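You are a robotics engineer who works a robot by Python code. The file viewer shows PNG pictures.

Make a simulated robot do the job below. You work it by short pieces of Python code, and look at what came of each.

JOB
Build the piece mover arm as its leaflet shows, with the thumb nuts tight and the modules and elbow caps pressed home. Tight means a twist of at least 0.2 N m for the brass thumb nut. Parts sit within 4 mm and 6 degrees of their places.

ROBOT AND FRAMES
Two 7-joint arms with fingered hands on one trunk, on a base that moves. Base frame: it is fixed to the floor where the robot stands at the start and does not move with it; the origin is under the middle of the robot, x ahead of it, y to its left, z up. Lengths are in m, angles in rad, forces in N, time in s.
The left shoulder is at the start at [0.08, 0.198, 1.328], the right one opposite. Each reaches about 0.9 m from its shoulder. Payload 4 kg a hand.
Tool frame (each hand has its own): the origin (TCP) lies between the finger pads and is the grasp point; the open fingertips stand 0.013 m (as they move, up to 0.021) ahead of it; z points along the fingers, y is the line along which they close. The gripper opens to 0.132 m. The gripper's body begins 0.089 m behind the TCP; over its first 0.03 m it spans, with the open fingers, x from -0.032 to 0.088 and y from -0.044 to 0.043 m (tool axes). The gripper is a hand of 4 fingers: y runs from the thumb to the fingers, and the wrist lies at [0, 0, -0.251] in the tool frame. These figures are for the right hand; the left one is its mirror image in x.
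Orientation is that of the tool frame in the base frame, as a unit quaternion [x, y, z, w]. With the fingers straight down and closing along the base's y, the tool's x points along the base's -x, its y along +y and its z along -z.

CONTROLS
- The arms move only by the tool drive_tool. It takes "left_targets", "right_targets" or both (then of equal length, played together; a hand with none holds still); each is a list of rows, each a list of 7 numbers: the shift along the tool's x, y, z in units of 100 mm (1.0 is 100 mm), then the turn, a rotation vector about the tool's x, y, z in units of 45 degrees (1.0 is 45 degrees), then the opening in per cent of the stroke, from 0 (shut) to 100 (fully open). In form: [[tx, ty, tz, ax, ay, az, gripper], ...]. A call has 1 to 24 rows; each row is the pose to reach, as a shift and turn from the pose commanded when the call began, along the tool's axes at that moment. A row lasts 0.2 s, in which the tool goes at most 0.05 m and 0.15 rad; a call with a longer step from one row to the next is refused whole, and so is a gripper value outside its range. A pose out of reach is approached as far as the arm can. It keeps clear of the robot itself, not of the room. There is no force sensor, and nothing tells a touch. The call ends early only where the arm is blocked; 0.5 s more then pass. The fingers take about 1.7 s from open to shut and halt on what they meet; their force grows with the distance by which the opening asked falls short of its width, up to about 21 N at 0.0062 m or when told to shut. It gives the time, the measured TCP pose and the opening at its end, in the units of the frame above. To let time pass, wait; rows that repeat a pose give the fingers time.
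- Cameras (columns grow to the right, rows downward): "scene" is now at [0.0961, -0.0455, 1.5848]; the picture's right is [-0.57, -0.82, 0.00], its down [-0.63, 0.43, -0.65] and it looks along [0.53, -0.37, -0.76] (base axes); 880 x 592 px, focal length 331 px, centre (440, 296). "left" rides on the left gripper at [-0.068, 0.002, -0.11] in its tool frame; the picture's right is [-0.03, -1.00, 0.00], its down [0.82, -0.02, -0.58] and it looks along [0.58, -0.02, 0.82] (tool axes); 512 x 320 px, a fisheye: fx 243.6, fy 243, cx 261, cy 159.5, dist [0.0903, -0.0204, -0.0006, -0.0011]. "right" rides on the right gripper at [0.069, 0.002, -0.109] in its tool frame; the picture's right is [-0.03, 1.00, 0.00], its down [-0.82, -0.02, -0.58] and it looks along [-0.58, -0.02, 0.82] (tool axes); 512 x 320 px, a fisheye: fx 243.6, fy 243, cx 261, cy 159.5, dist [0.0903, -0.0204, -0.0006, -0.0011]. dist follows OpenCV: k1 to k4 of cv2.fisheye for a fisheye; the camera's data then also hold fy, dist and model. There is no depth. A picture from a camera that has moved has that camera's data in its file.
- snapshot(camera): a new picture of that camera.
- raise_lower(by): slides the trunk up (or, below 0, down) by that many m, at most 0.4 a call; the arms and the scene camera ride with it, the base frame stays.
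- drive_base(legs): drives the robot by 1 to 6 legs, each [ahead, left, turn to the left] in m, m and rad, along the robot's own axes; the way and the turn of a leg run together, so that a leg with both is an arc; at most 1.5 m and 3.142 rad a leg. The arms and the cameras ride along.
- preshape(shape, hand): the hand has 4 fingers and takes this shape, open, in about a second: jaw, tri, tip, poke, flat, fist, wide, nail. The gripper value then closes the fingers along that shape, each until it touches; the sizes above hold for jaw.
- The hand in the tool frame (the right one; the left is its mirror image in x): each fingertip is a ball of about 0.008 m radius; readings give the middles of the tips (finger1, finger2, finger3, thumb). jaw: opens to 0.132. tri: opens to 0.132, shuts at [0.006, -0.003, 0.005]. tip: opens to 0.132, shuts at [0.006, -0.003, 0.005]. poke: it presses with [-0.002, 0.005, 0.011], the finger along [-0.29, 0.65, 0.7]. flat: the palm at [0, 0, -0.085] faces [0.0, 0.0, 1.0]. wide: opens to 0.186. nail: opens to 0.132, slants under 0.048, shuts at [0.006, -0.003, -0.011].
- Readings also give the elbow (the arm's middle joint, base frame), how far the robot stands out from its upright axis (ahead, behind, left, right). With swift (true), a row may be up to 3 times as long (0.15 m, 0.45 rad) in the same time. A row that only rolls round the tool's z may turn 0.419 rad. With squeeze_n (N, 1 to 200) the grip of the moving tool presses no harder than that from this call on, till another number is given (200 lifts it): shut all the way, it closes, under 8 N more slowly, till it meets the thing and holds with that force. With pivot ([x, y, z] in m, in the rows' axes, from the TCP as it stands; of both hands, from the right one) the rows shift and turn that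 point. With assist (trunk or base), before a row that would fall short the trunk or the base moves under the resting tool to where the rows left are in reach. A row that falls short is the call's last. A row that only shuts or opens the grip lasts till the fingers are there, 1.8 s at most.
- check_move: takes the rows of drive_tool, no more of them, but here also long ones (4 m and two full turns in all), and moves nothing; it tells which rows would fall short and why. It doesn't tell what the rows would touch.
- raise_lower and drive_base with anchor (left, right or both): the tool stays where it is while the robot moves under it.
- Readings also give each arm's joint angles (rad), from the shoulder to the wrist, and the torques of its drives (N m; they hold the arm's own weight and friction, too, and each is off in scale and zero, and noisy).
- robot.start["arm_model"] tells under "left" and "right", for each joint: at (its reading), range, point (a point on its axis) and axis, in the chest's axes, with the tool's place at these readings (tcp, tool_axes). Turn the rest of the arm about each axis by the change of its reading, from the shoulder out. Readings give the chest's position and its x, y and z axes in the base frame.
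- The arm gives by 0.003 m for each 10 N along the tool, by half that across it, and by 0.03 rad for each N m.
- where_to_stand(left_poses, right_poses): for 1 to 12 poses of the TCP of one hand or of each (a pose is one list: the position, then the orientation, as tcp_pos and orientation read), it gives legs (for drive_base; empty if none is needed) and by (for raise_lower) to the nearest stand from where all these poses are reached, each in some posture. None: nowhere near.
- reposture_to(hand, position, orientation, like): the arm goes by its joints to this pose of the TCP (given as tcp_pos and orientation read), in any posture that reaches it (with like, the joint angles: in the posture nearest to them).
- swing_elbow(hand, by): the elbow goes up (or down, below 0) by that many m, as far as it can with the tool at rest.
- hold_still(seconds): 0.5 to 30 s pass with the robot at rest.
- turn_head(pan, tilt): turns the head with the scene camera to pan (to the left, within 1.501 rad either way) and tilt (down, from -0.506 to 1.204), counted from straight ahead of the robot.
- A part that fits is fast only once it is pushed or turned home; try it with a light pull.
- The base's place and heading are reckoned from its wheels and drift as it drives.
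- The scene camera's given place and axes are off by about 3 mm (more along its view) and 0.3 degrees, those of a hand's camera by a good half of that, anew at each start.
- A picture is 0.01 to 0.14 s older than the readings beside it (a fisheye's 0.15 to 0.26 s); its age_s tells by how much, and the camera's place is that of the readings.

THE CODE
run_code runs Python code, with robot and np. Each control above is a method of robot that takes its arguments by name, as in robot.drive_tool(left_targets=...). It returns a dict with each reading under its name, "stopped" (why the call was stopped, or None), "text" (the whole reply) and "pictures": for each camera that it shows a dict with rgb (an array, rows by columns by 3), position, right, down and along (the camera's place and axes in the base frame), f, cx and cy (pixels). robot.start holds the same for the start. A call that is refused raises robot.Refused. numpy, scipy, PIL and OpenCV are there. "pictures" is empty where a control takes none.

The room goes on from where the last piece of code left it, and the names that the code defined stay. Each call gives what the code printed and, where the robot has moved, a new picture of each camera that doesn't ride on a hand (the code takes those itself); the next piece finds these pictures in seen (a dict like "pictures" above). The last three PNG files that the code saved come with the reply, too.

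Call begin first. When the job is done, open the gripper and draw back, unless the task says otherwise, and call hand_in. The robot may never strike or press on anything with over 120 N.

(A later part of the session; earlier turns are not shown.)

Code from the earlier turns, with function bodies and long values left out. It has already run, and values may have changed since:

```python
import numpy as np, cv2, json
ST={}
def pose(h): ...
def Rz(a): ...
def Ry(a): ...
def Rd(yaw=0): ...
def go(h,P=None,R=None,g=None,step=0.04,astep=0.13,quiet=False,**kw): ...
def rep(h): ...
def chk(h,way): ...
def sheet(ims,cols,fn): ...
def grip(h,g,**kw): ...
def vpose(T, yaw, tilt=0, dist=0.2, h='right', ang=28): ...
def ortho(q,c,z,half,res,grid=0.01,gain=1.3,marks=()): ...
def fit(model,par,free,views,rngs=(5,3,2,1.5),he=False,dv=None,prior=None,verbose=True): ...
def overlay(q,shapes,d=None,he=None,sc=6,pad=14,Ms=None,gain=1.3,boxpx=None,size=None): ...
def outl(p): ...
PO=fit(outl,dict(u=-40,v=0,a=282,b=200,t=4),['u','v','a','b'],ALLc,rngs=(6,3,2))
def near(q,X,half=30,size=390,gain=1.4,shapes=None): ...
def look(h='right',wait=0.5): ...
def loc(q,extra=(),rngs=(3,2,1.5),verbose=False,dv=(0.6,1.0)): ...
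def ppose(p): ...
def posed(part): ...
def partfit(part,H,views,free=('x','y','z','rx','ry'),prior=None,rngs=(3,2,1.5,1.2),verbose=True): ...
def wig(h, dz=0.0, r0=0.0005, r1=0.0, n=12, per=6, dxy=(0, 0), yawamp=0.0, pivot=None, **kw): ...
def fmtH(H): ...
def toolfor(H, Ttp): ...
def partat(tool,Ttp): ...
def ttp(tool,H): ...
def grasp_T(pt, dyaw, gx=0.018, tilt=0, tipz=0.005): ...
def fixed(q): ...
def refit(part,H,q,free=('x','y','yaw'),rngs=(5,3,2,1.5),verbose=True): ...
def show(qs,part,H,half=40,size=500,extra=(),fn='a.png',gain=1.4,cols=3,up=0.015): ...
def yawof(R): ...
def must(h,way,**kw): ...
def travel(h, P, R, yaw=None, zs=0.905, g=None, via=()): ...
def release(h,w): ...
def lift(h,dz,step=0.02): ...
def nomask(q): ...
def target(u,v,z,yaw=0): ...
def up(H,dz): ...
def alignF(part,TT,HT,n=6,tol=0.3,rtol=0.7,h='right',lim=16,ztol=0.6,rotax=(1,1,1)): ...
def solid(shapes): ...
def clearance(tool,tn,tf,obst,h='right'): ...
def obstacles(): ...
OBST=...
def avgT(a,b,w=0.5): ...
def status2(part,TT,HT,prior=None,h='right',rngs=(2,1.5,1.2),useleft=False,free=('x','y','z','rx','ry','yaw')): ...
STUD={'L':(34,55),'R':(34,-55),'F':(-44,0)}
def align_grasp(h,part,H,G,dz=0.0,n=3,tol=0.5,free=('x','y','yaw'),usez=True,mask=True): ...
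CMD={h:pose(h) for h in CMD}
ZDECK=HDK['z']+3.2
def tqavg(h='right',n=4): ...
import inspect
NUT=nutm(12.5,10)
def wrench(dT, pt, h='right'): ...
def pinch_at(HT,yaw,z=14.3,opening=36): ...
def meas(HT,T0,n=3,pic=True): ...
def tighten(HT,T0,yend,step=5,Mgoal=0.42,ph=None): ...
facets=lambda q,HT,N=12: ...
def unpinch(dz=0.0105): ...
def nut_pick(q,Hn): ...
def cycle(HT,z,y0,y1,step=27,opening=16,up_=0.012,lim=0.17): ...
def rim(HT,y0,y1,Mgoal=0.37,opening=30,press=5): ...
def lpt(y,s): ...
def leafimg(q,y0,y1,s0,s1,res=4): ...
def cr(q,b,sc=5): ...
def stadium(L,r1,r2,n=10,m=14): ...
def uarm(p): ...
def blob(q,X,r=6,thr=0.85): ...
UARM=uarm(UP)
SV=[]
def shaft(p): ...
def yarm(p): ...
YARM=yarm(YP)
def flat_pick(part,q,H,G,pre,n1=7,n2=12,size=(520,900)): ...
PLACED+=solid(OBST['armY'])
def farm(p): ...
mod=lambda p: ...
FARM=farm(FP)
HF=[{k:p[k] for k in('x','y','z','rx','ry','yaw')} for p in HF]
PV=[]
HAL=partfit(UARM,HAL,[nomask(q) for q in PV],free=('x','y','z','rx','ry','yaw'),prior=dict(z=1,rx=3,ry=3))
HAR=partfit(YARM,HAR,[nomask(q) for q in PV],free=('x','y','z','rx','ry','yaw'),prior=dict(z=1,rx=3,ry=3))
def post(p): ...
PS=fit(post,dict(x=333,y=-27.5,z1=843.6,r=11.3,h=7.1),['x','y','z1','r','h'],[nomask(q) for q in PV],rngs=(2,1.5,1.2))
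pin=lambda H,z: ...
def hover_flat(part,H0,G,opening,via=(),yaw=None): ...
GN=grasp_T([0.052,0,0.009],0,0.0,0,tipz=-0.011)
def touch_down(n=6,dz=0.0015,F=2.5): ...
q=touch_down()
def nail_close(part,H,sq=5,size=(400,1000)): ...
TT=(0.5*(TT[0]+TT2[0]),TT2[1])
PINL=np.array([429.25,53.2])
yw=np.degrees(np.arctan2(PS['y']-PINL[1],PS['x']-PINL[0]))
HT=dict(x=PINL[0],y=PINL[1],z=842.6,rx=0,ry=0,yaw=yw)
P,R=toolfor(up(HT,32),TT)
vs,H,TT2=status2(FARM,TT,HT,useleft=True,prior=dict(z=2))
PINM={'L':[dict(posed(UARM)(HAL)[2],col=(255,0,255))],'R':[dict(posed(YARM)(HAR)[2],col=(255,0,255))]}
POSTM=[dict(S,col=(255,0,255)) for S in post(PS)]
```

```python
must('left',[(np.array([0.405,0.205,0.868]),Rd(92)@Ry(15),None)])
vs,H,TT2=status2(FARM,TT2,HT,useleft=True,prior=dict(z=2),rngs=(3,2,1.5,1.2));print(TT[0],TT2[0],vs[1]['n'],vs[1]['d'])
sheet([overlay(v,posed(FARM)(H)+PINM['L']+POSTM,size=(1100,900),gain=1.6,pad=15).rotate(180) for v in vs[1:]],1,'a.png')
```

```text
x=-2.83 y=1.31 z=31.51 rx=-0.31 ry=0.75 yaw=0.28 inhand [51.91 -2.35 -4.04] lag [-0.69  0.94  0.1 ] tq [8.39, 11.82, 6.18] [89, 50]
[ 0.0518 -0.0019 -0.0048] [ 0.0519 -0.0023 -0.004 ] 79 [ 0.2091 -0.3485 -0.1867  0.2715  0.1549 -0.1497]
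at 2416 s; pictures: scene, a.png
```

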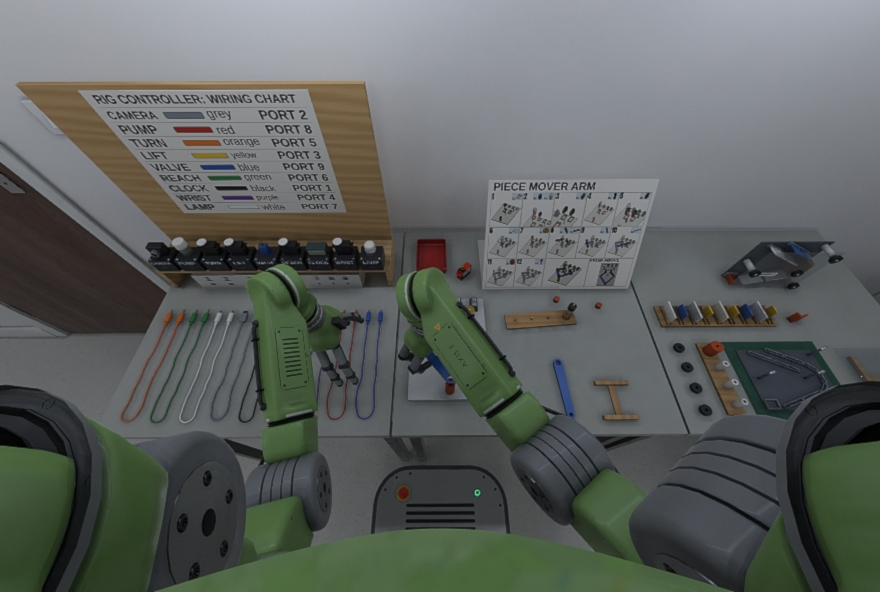

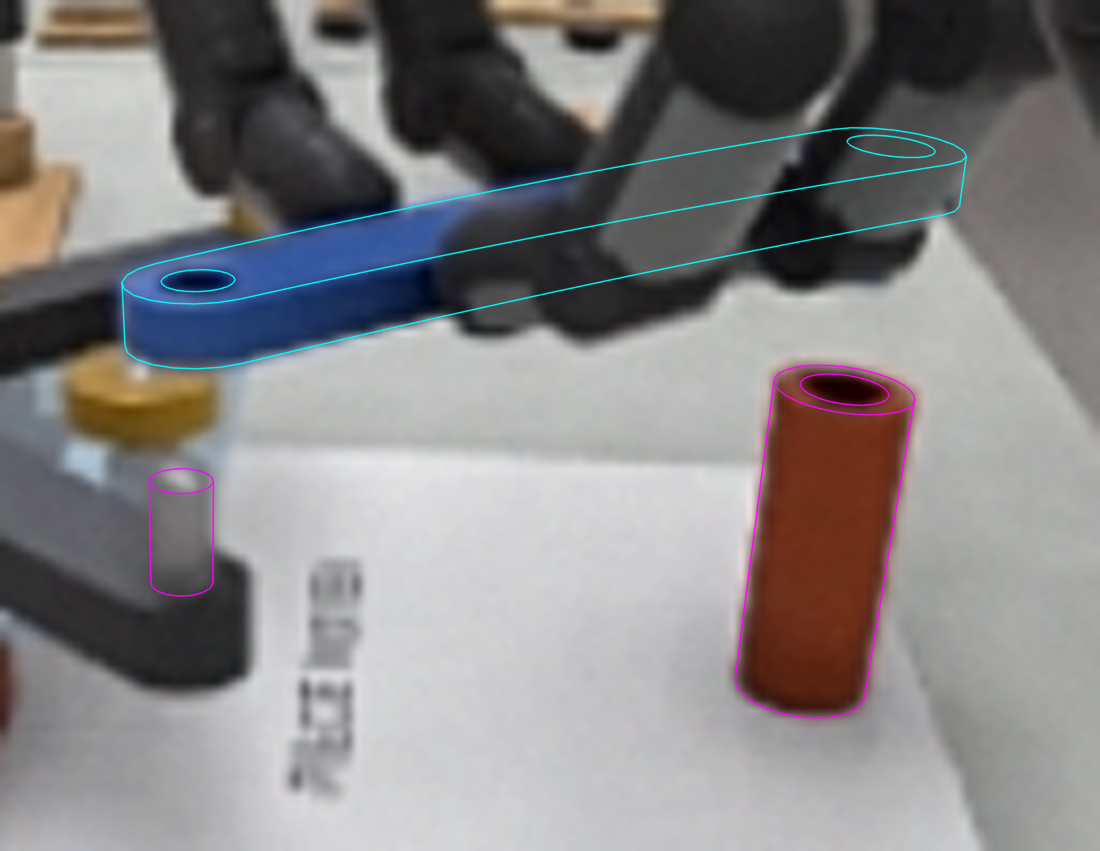

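```python
TT=TT2
PLACED+=[dict(posed(NUT)(up(target(*STUD[s],ZDECK,0),0.6))[0],solid=False) for s in 'LRF']
HT['ry']=0.4;HT['rx']=-0.3   # big end slightly higher, as the post is
q,H=alignF(FARM,TT,up(HT,21),n=1,lim=25)
q,H=alignF(FARM,TT,up(HT,16),tol=0.3,n=4,ztol=0.8,rtol=0.6)
vs,H,TT2=status2(FARM,TT,HT,useleft=True,prior=dict(z=1));print(vs[0]['n'],vs[0]['d'])
sheet([near(v,ppose(H)[0]+[0,0,0.0],half=h_,size=780,gain=1.6,shapes=posed(FARM)(H)+PINM['L']).rotate(180) for v,h_ in zip(vs,(30,35))],2,'a.png')
```

```text
e [  2.57  -1.17 -10.55] rot [-0.03 -0.39 -0.28] n 21 mad 0.06
  e [ 0.02  0.17 -1.8 ] rot [-0.04 -0.38 -0.3 ] n 18 mad 0.07
  e [ 0.05  0.08 -6.7 ] rot [ 0.01 -0.36 -0.3 ] n 18 mad 0.05
  e [ 0.72  0.06 -0.04] rot [-0.04 -0.32 -0.3 ] n 13 mad 0.08
  e [-0.23 -0.68 -0.64] rot [-0.03 -0.39 -0.25] n 13 mad 0.07
  e [ 0.16 -0.01  0.58] rot [-0.06 -0.4  -0.28] n 13 mad 0.23
x=-0.43 y=0.17 z=15.10 rx=0.54 ry=0.92 yaw=0.57 inhand [51.8  -2.62 -3.73] lag [-0.86  0.86  0.86] tq [8.03, 12.06, 6.47] [89, 52]
13 [-0.6677 -0.8205  0.2864  0.1963 -0.3914 -0.6619]
at 2427 s; pictures: scene, a.png
```

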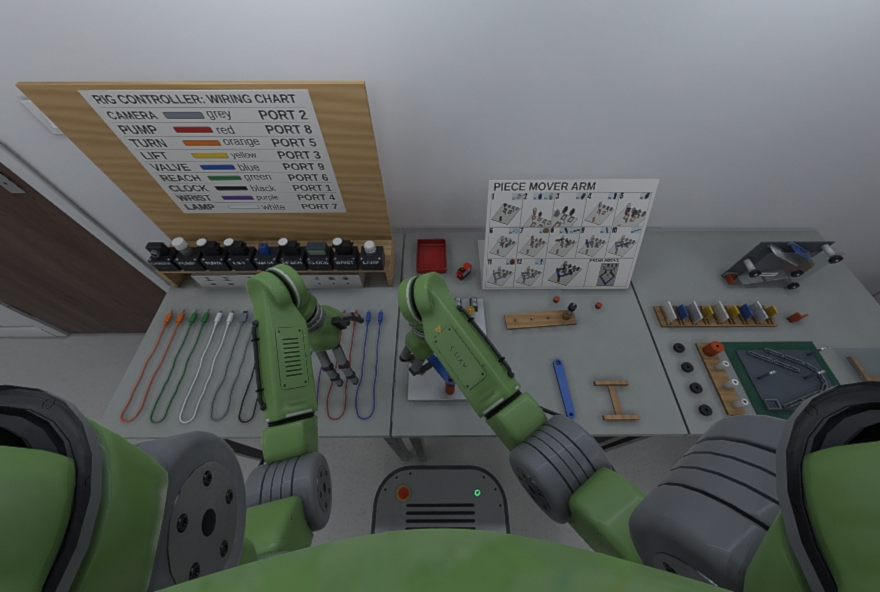

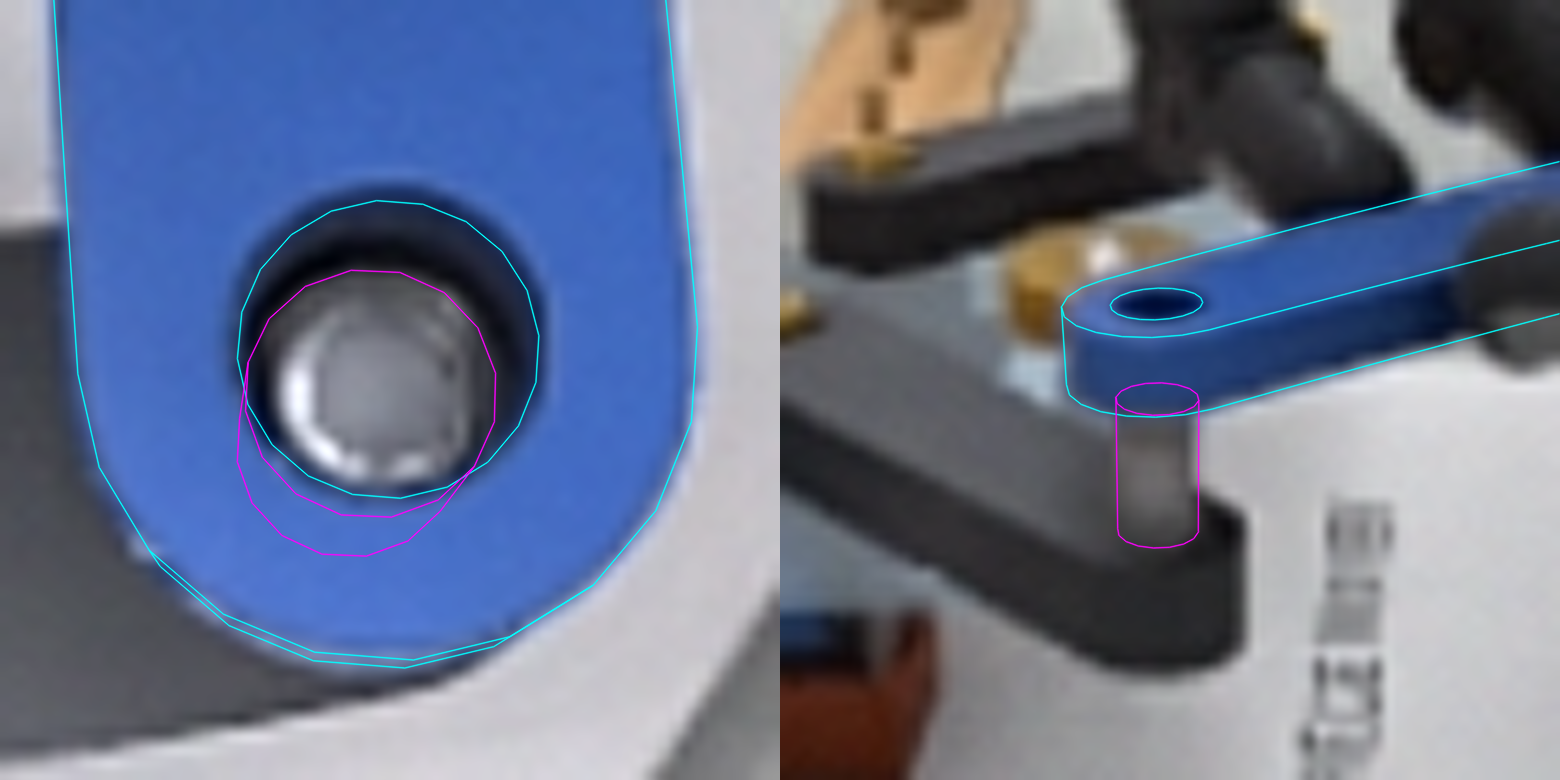

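```python
TT=TT2
lag0=(vs[0]['tool'][0][2]-CMD['right'][0][2])*1000
wig('right',-0.005,0.0003,0.0003,n=14,dxy=(0.0002,-0.0001));vs,H,TT2=status2(FARM,TT,HT,useleft=True,prior=dict(z=1))
if (vs[0]['tool'][0][2]-CMD['right'][0][2])*1000-lag0<1.8 and abs(TT2[0][2]-TT[0][2])<0.0012:
    wig('right',-0.006,0.0002,0.0002,n=8,per=4);vs,H,TT2=status2(FARM,TT,HT,useleft=True,prior=dict(z=1))
def bighole(H): return (ppose(H)[0]+ppose(H)[1]@np.array([0.125,0,0]))*1000-[PS['x'],PS['y'],PS['z1']]
print(bighole(H))
ims=[near(vs[0],ppose(H)[0],half=30,size=520,gain=1.6,shapes=posed(FARM)(H)+PINM['L']).rotate(180),near(vs[0],np.array([PS['x'],PS['y'],PS['z1']])*1e-3,half=30,size=520,gain=1.6,shapes=posed(FARM)(H)+POSTM).rotate(180),overlay(vs[1],posed(FARM)(H)+PINM['L']+POSTM,size=(520,520),gain=1.6,pad=8).rotate(180)]
sheet(ims,3,'a.png')
```

```text
x=1.62 y=-0.89 z=10.07 rx=0.85 ry=0.26 yaw=0.93 inhand [51.67 -2.98 -4.75] lag [ 1.33 -0.36 -0.21] tq [8.25, 12.04, 6.32] [97, 46]
x=1.54 y=0.28 z=5.07 rx=1.21 ry=0.81 yaw=0.50 inhand [51.87 -2.56 -4.11] lag [0.86 1.   1.43] tq [8.65, 12.22, 6.77] [89, 46]
[ 2.7536 -0.174   4.8714]
at 2434 s; pictures: scene, a.png
```

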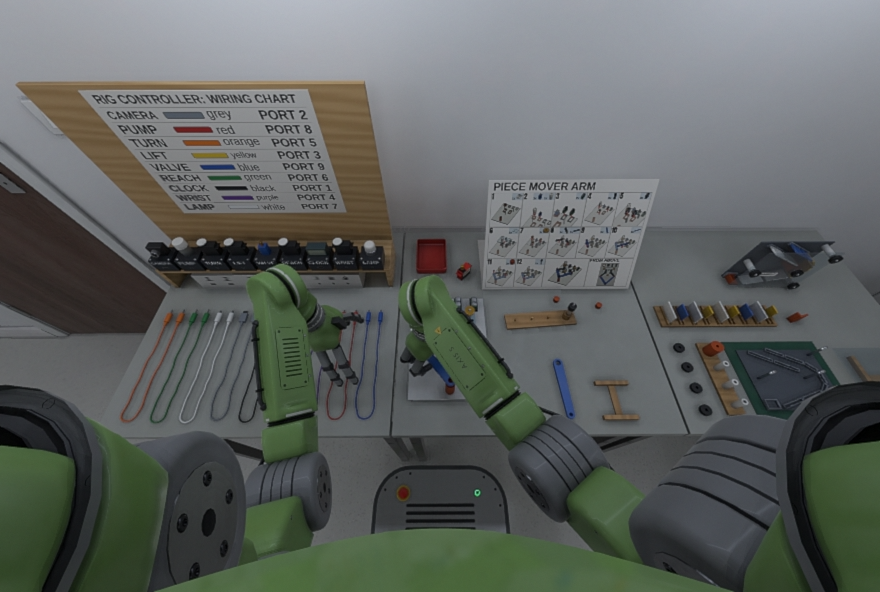

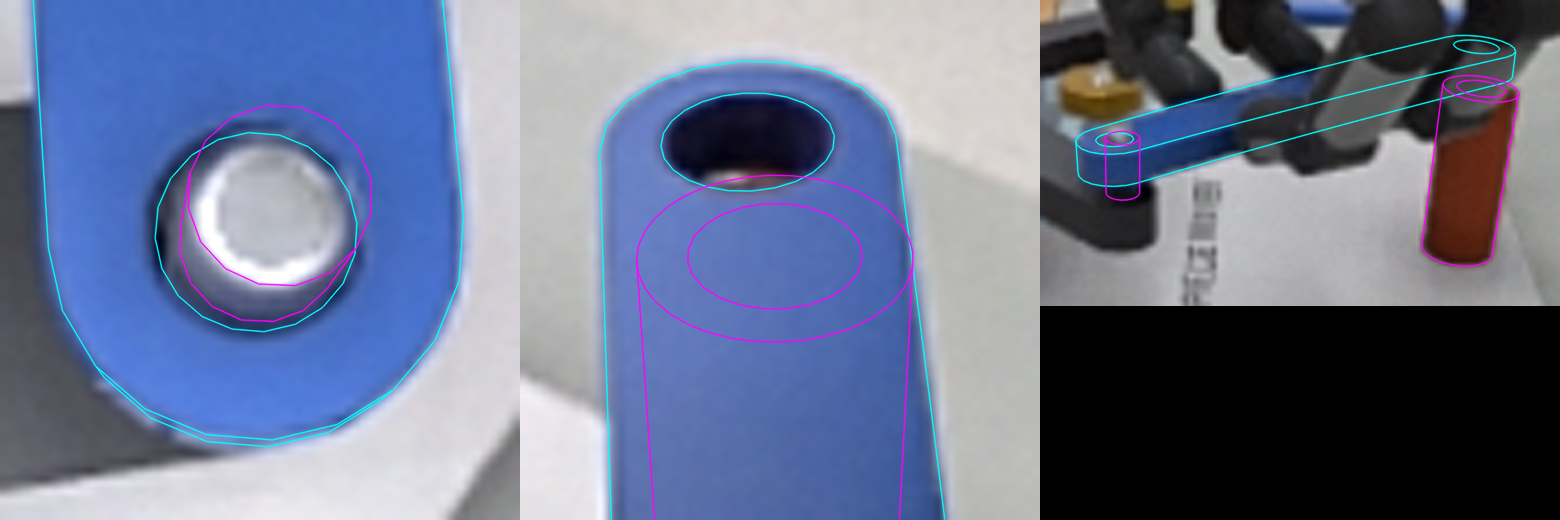

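```python
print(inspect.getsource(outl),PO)
PO2=fit(outl,PO,[k for k in PO if k in('x','y','a','b','yaw')],PV+SV,rngs=(2,1.5,1.2))
S=outl(PO2)
sheet([overlay(v,S+POSTM,boxpx=(0,0,512,320),size=(790,500),gain=1.5).rotate(180) for v in vs+[PV[0],PV[3]]],2,'a.png')
```

```text
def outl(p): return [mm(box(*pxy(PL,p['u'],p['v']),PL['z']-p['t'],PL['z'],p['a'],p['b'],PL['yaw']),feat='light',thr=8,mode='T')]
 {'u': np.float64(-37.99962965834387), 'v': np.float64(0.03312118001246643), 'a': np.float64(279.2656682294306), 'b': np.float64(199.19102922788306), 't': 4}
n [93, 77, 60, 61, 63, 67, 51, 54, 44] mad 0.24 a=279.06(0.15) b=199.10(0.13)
at 2434 s; pictures: a.png
```

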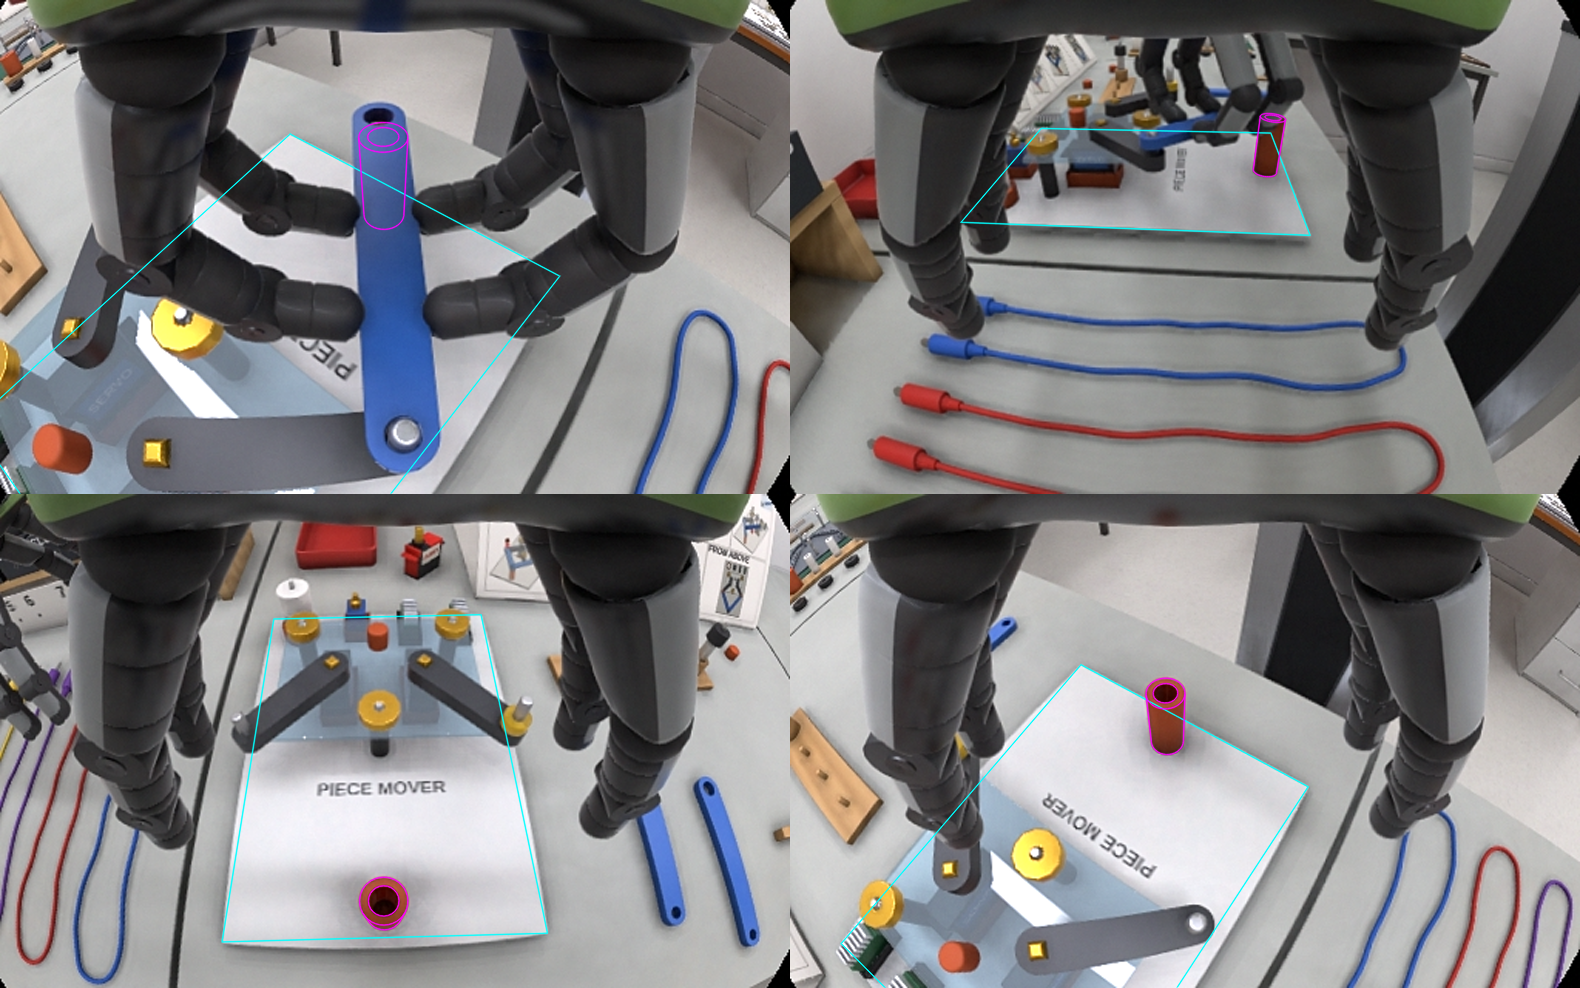

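```python
PLACED+=[dict(outl(PO2)[0],solid=False)]
TT=avgT([TT,TT2]) if False else (0.5*(TT[0]+TT2[0]),TT2[1])
vs,H,TT2=status2(FARM,TT,HT,useleft=True,prior=dict(z=1));TT=TT2;print(bighole(H),vs[0]['n'],vs[1]['n'])
def seat_target(pin,z):
    # forearm pose with the big hole on the post, the small one toward the pin
    d=np.array([PS['x'],PS['y']])-pin;d/=np.linalg.norm(d);o=np.array([PS['x'],PS['y']])-125*d
    return dict(x=o[0],y=o[1],z=z,rx=-0.3*np.sign(-d[1]),ry=0.4,yaw=np.degrees(np.arctan2(d[1],d[0])))
HT=seat_target(PINL,842.6);print(fmtH(HT))
q,H=alignF(FARM,TT,up(HT,2.5),tol=0.3,n=4,ztol=1.0,rtol=0.25,rotax=(0,0,1))
vs,H,TT2=status2(FARM,TT,HT,useleft=True,prior=dict(z=1));print(bighole(H))
ims=[near(vs[0],ppose(H)[0],half=30,size=520,gain=1.6,shapes=posed(FARM)(H)).rotate(180),near(vs[0],np.array([PS['x'],PS['y'],PS['z1']])*1e-3,half=30,size=520,gain=1.6,shapes=posed(FARM)(H)+POSTM).rotate(180),overlay(vs[1],posed(FARM)(H)+POSTM,size=(520,520),gain=1.6,pad=8).rotate(180)]
sheet(ims,3,'a.png')
```

```text
x=1.26 y=0.09 z=5.43 rx=1.20 ry=0.58 yaw=0.52 inhand [51.83 -2.56 -4.43] lag [0.61 0.84 1.48] tq [8.23, 12.0, 6.87] [87, 46]
[ 2.4918 -0.3792  4.8573] 32 106
x=428.76 y=52.79 z=842.60 rx=-0.30 ry=0.40 yaw=-140.03
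  e [-1.76 -0.53 -2.9 ] rot [-0.   -0.   -0.52] n 33 mad 0.18
  e [-0.05  0.23  0.26] rot [-0.   -0.   -0.39] n 27 mad 0.17
  e [1.07 0.42 0.16] rot [-0.   -0.    0.07] n 27 mad 0.18
  e [-0.21  0.66 -0.12] rot [-0.   -0.    0.17] n 27 mad 0.13
  e [ 0.32 -0.36  0.24] rot [-0.   -0.    0.17] n 27 mad 0.21
x=-0.48 y=0.43 z=2.28 rx=0.31 ry=-0.14 yaw=-0.04 inhand [51.76 -2.69 -4.45] lag [-0.31  0.07  0.86] tq [8.08, 11.66, 6.73] [87, 50]
[-0.5261  0.49    1.7853]
at 2445 s; pictures: scene, a.png
```

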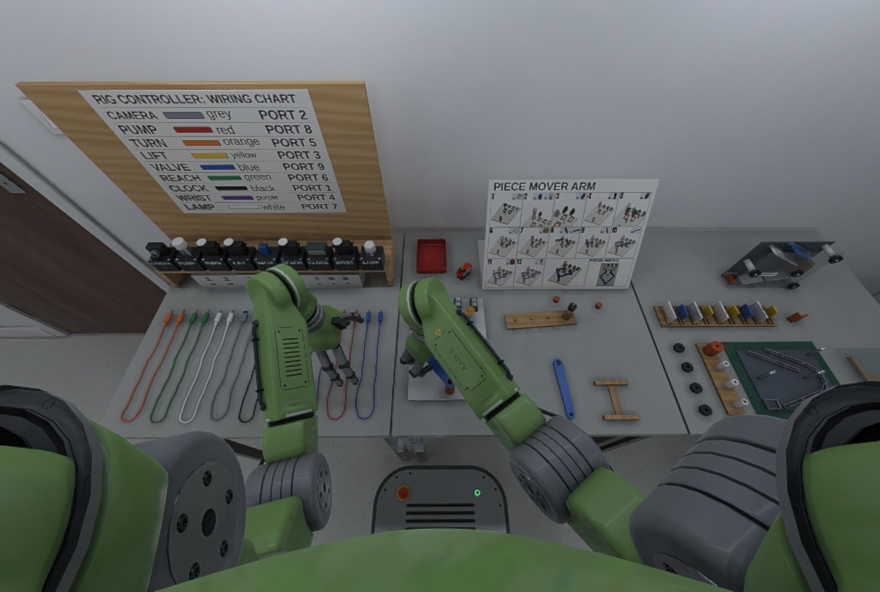

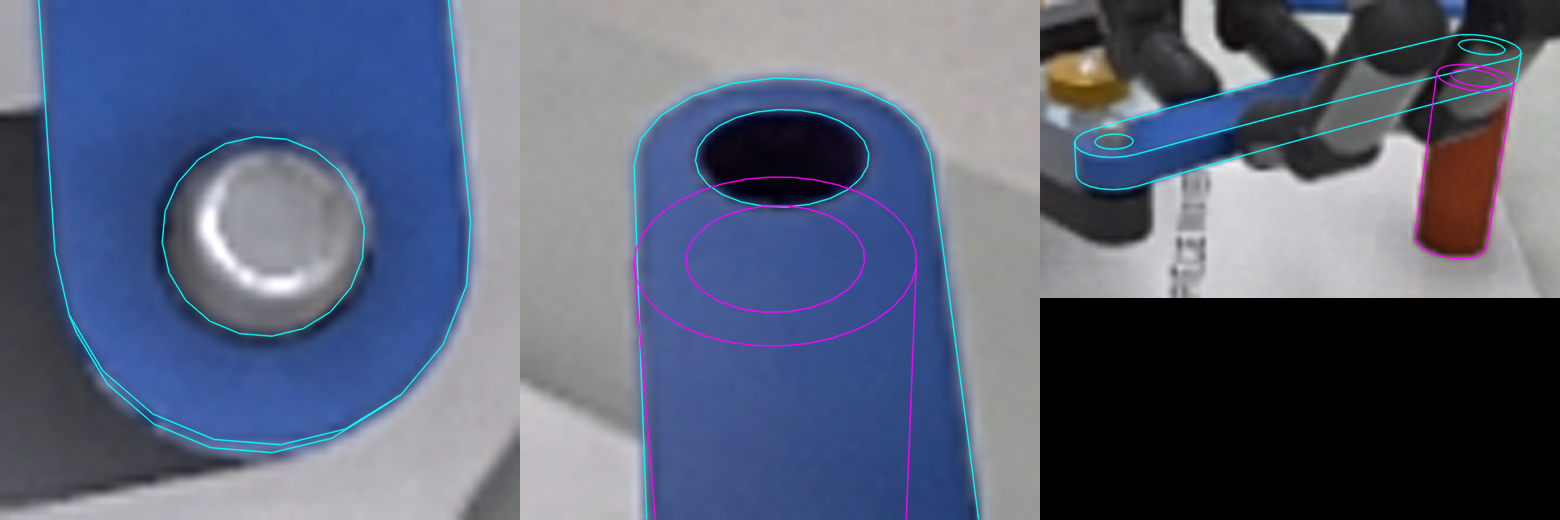

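```python
wig('right',-0.0024,0.0002,0.0001,n=6,per=4,dxy=(0.0,-0.0003));vs,H,TT2=status2(FARM,TT2,HT,useleft=True,prior=dict(z=1));print(bighole(H))
if H['z']-HT['z']>0.6:
    wig('right',-0.001,0.0001,0.0001,n=4,per=4);vs,H,TT2=status2(FARM,TT2,HT,useleft=True,prior=dict(z=1));print(bighole(H))
release('right',34)
go('right',CMD['right'][0]+[0,0,0.04],step=0.006,quiet=True);release('right',132)
P,R=vpose([0.36,0.0,0.85],40,8,0.17,ang=22);print(P,clearance((P,R),74,74,obstacles()))
travel('right',P,R,yaw=40,zs=0.91)
q=loc(look(),posed(FARM)(H));ql=loc(look('left',0),posed(FARM)(H))
HF1=partfit(FARM,H,[nomask(q),nomask(ql)],free=('x','y','z','rx','ry','yaw'),prior=dict(z=1,rx=2,ry=2));print(bighole(HF1))
sheet([overlay(v,posed(FARM)(HF1)+POSTM,size=(780,780),gain=1.6,pad=15).rotate(180) for v in (q,ql)],2,'a.png')
```

```text
x=-0.04 y=0.37 z=0.38 rx=-0.16 ry=-0.07 yaw=-0.19 inhand [51.83 -2.57 -3.71] lag [0.09 0.26 2.17] tq [7.06, 10.77, 5.78] [81, 50]
[-0.2987  0.6884  0.6472]
[0.3703 0.0055 0.8966] {'nutF': 40.5, 'studF': 42.0, 'armY': 49.0, 'deck': 50.8}
n [105, 111] mad 0.23 x=428.30(0.15) y=53.36(0.17) z=842.60(0.18) rx=-0.15(0.77) ry=0.87(0.66) yaw=-140.37(0.09)
[-0.9382  1.153   0.7521]
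at 2459 s; pictures: scene, a.png
```

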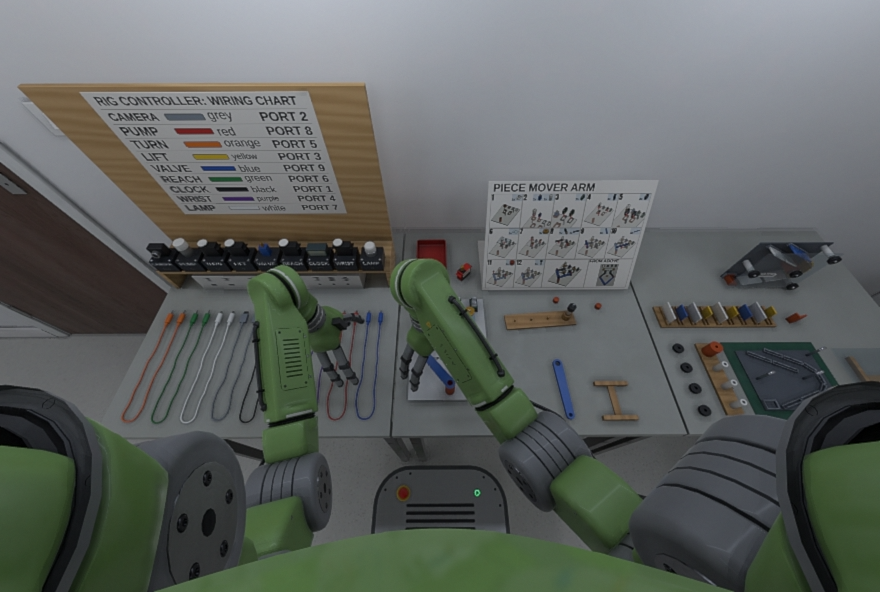

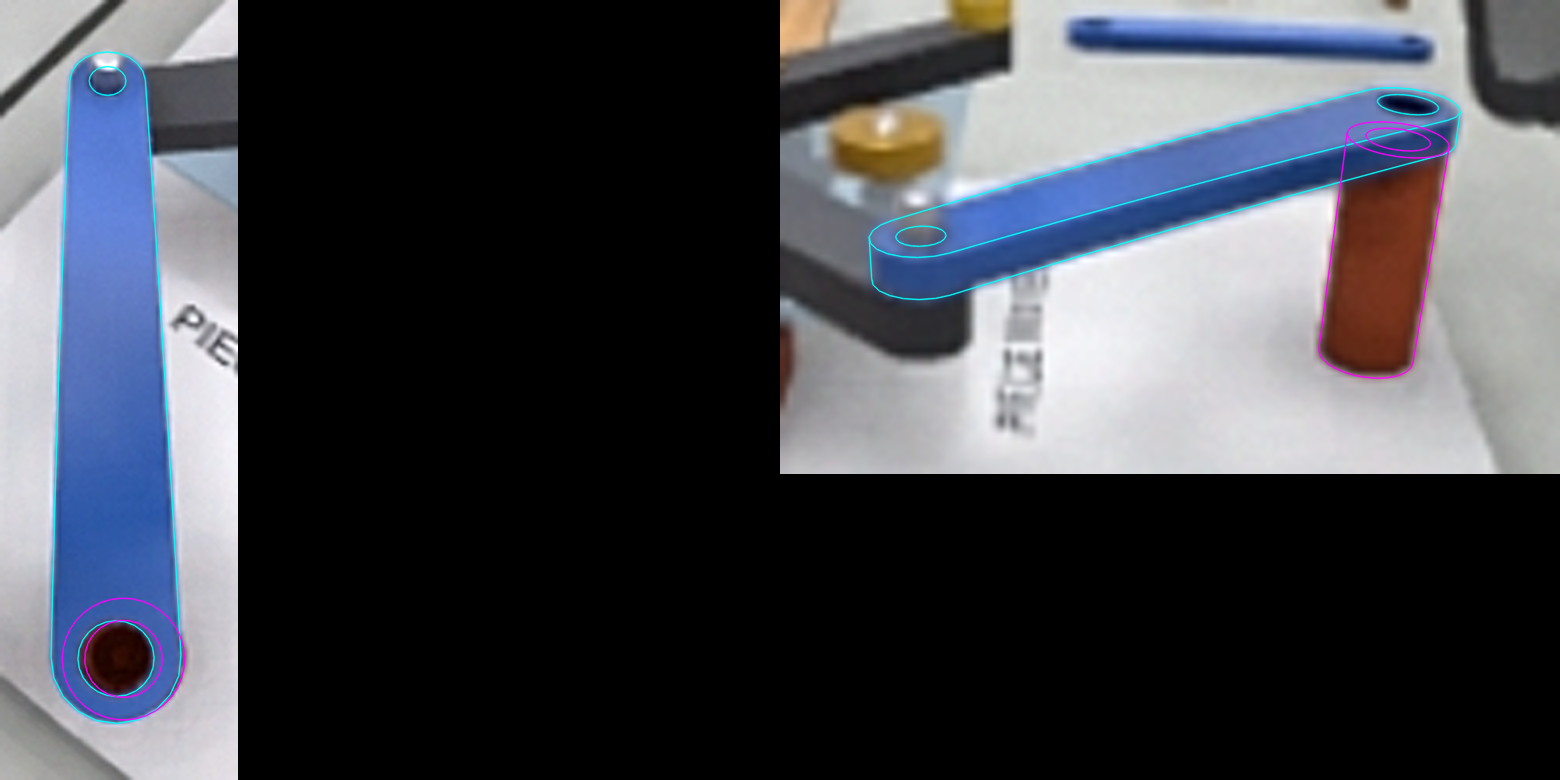

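```python
OBST['fore1']=posed(FARM)(HF1)[:1];PLACED+=solid(OBST['fore1'])
release('right',31)
P,R=toolfor(HF[1],GN)
travel('right',P+[-0.001,0,0.05],R,yaw=HF[1]['yaw'],zs=0.895,via=[(0.40,-0.15),(0.39,-0.29)]);rep('right')
q=fixed(look());H=refit(FARM,HF[1],nomask(q),rngs=(4,2.5,1.5))
print(chk('right',[(P+[-0.001,0,-0.004],R,None)]))
ortho(q,(0.34,-0.33),0.79,(0.11,0.14),4000,grid=0.02).save('a.png')
```

```text
right P [ 0.3257 -0.305   0.8293] err mm [-1.  -1.2  0.5] rot deg [ 0.13 -0.09  0.05] w 0.0302 q [0.393, -0.555, 0.677, 1.737, 2.258, 2.365, 0.248]
n [108] mad 0.17 x=275.21(0.11) y=-305.89(0.10) yaw=2.43(0.09)
every row is in reach
right fingertips at the last pose, as now bent (base frame): [[0.502, -0.541, 0.785], [0.536, -0.551, 0.785], [0.523, -0.597, 0.786], [0.489, -0.585, 0.786]]
at 2467 s; pictures: scene, a.png
```

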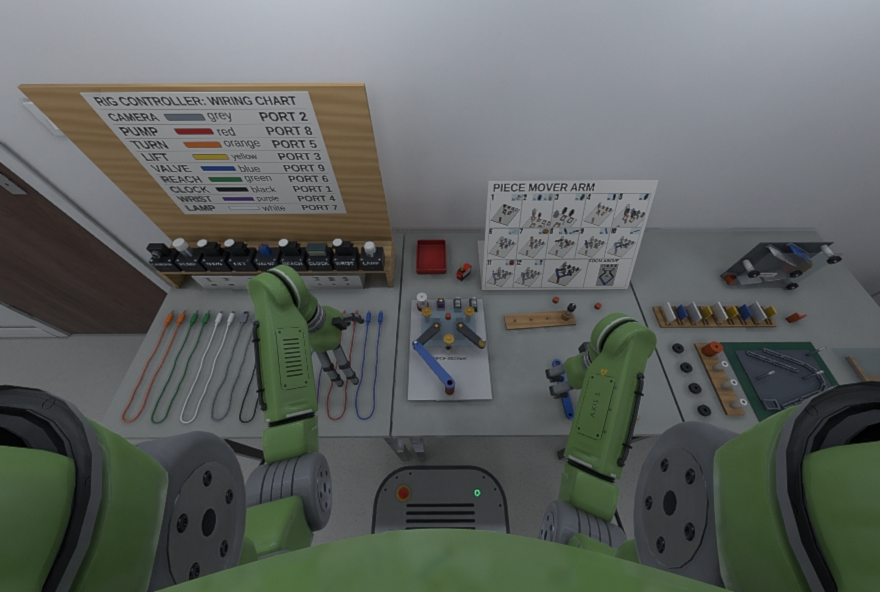

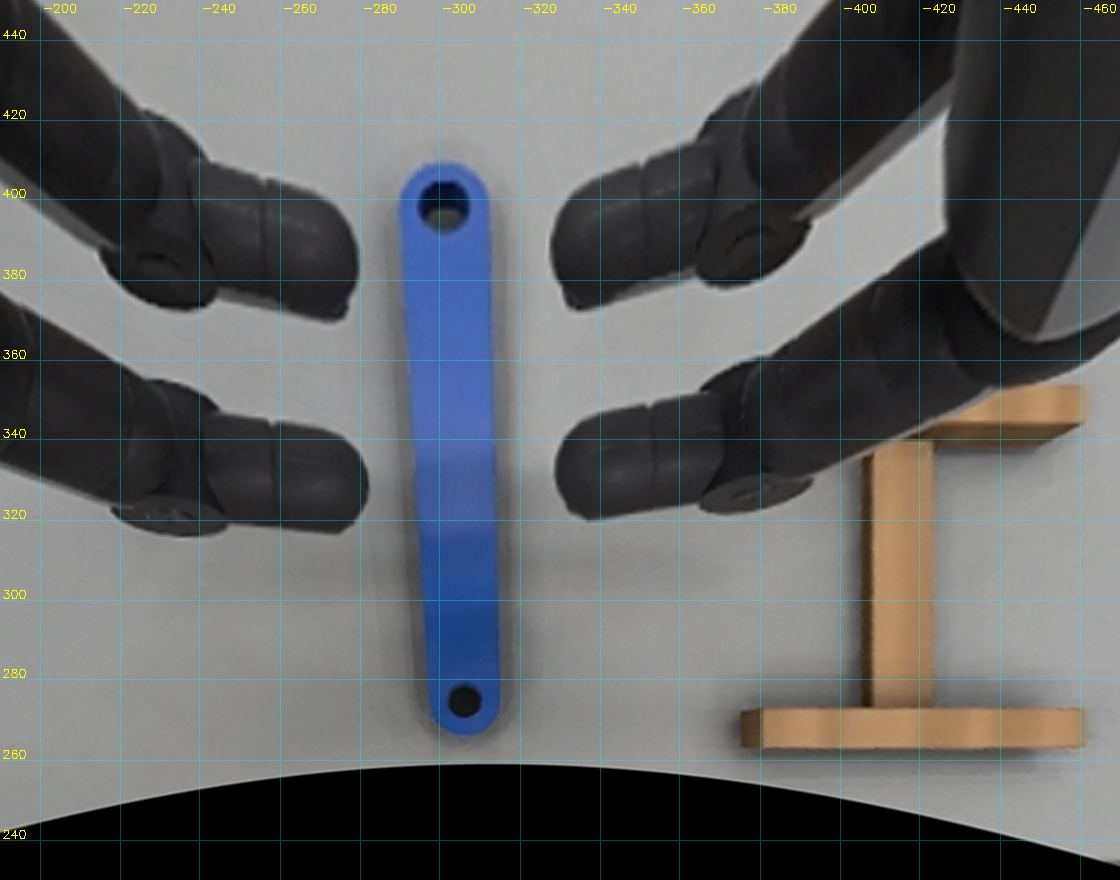

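```python
P,R=toolfor(H,GN)
go('right',CMD['right'][0]+(P+[0,0,0.008]-q['tool'][0]),Rz(H['yaw']-yawof(q['tool'][1]))@CMD['right'][1],step=0.012,quiet=True)
q,H=align_grasp('right',FARM,H,GN,dz=0.002,n=3,tol=0.7,mask=False)
q=touch_down(n=6,F=3.0)
H=refit(FARM,H,nomask(q),rngs=(2,1.5))
TT,TT2=nail_close(FARM,H)
```

```text
align [ 275.   -306.34    2.46] n 103 e [-2.45 -0.28 -4.8 ] rot [-0.13  0.06 -0.1 ]
  align [ 274.78 -305.19    2.49] n 107 e [-0.52 -0.54 -2.41] rot [-0.15  0.07 -0.09]
  align [ 274.67 -305.81    2.47] n 99 e [-0.21  0.22  0.21] rot [-0.07  0.09 -0.09]
[ 326.2 -302.6  779.4] lag 1.1 [-10.2  -9.9 -10.5 -11.5] [-0.  -0.1 -1. ]
[ 326.7 -302.8  777.8] lag 0.9 [-10.2  -9.9 -10.5 -11.5] [-0.1  0.1  0.1]
[ 326.9 -303.8  776.9] lag 1.9 [-10.5 -11.3 -10.5 -11.5] [-0.8  0.6 -1.3]
[ 326.2 -302.4  776.8] lag 3.1 [-10.5 -11.3 -10.7 -11. ] [-0.7  0.4 -4.2]
n [108] mad 0.16 x=274.54(0.10) y=-305.06(0.07) yaw=2.53(0.07)
0.0213 [[18.3, 16.7, -10.1], [-17.4, 17.0, -11.5], [-17.6, -17.2, -11.1], [18.1, -17.6, -10.4]]
0.0179
n [102] mad 0.35 x=274.63(0.11) y=-306.78(0.08) yaw=4.11(0.07)
[ 0.0515 -0.0019 -0.0049] [[18.5, 14.6, -11.4], [-18.0, 15.5, -10.6], [-17.6, -17.2, -11.1], [17.8, -17.5, -11.4]]
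n [93] mad 0.16 x=275.44(0.14) y=-307.69(0.15) z=790.05(0.64) rx=-0.41(1.05) ry=1.41(0.28) yaw=4.05(0.07)
[ 0.0513 -0.0019 -0.0059] [[18.5, 14.6, -11.4], [-18.0, 15.5, -10.6], [-17.6, -17.2, -11.1], [17.8, -17.5, -11.4]]
n [93] mad 0.14 x=275.45(0.14) y=-307.62(0.15) z=789.90(0.63) rx=-0.16(1.04) ry=1.27(0.28) yaw=3.94(0.07)
[ 0.0513 -0.0018 -0.0058] [[18.5, 14.6, -11.4], [-18.0, 15.5, -10.6], [-17.6, -17.2, -11.1], [17.8, -17.5, -11.4]]
at 2487 s; pictures: scene, a.png
```

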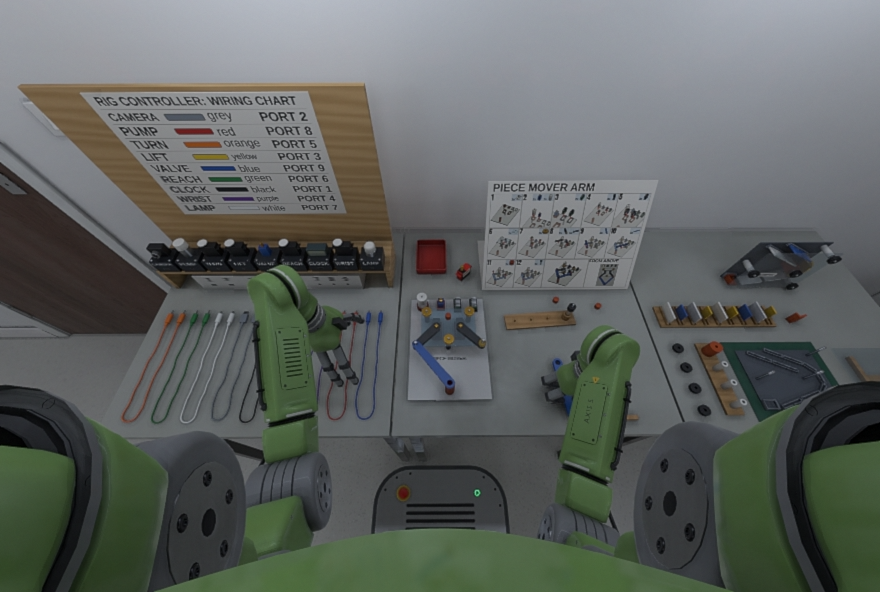

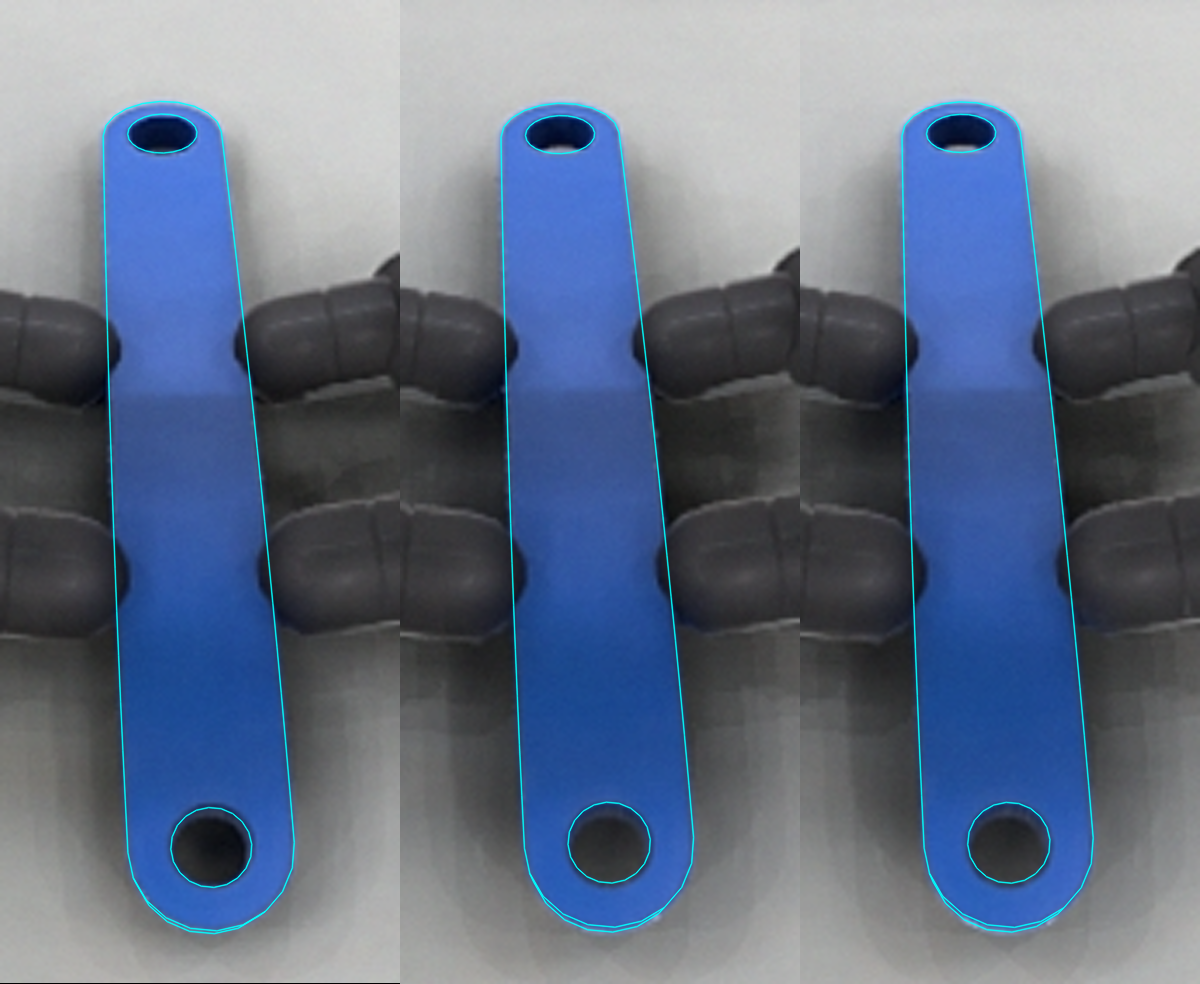

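```python
TT=(TT[0],TT[1])
lift('right',0.045,step=0.012)
must('right',[(CMD['right'][0]+[0.07,0.0,0.02],None,None),(CMD['right'][0]+[0.09,0.03,0.065],None,None)])
PINR=np.array([430.65,-107.8]);yw=np.degrees(np.arctan2(PS['y']-PINR[1],PS['x']-PINR[0]))
HT=dict(x=PINR[0],y=PINR[1],z=850.6,rx=0.3,ry=0.4,yaw=yw);P,R=toolfor(up(HT,30),TT);print(P,yawof(R))
travel('right',P+[-0.001,0,0],R,yaw=yawof(R)%360,zs=0.90,via=[(0.43,-0.17)]);rep('right')
vs,H,TT2=status2(FARM,TT,HT,useleft=True,prior=dict(z=1.5));print(TT[0],TT2[0]);TT=TT2
q,H=alignF(FARM,TT,up(HT,21),n=1,lim=25)
q,H=alignF(FARM,TT,up(HT,16),tol=0.3,n=4,ztol=0.8,rtol=0.6)
vs,H,TT2=status2(FARM,TT,HT,useleft=True,prior=dict(z=1));print(vs[0]['n'],vs[0]['d'])
sheet([near(vs[0],ppose(H)[0],half=30,size=780,gain=1.6,shapes=posed(FARM)(H)+PINM['R']).rotate(180),overlay(vs[1],posed(FARM)(H)+PINM['R']+POSTM,size=(780,780),gain=1.6,pad=12).rotate(180)],2,'a.png')
```

```text
[ 0.3904 -0.0755  0.8763] 139.07610366680547
right P [ 0.3907 -0.0752  0.8762] err mm [ 1.3  0.3 -0.1] rot deg [ 0.39 -0.05  0.14] w 0.0168 q [-0.37, -0.557, 1.168, 1.253, 2.26, 2.382, -1.382]
x=0.27 y=1.22 z=29.97 rx=0.67 ry=-0.12 yaw=0.28 inhand [51.46 -2.14 -4.43] lag [1.12 0.95 0.65] tq [6.24, 10.77, 6.45] [89, 63]
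[ 0.0515 -0.0019 -0.0049] [ 0.0515 -0.0021 -0.0044]
  e [-0.4  -1.27 -9.03] rot [-0.67  0.14 -0.28] n 47 mad 0.34
  e [-0.05  0.03 -0.98] rot [ 0.35  0.03 -0.25] n 43 mad 0.21
  e [-0.06  0.03 -5.96] rot [ 0.35  0.03 -0.25] n 43 mad 0.21
  e [ 0.48  0.55 -0.22] rot [ 0.36  0.06 -0.25] n 39 mad 0.19
  e [ 0.01 -0.38 -0.33] rot [ 0.36  0.07 -0.22] n 40 mad 0.15
  e [ 0.46 -0.39 -0.06] rot [ 0.37  0.07 -0.22] n 40 mad 0.14
  e [-0.2   0.15  0.14] rot [ 0.38  0.07 -0.25] n 41 mad 0.16
x=0.14 y=-0.35 z=15.99 rx=0.63 ry=-1.56 yaw=0.18 inhand [51.53 -1.95 -4.57] lag [0.61 0.73 0.89] tq [6.18, 10.75, 6.65] [94, 56]
41 [-0.6644  1.1281  0.4509 -0.6509 -0.2988 -0.2503]
at 2511 s; pictures: scene, a.png
```

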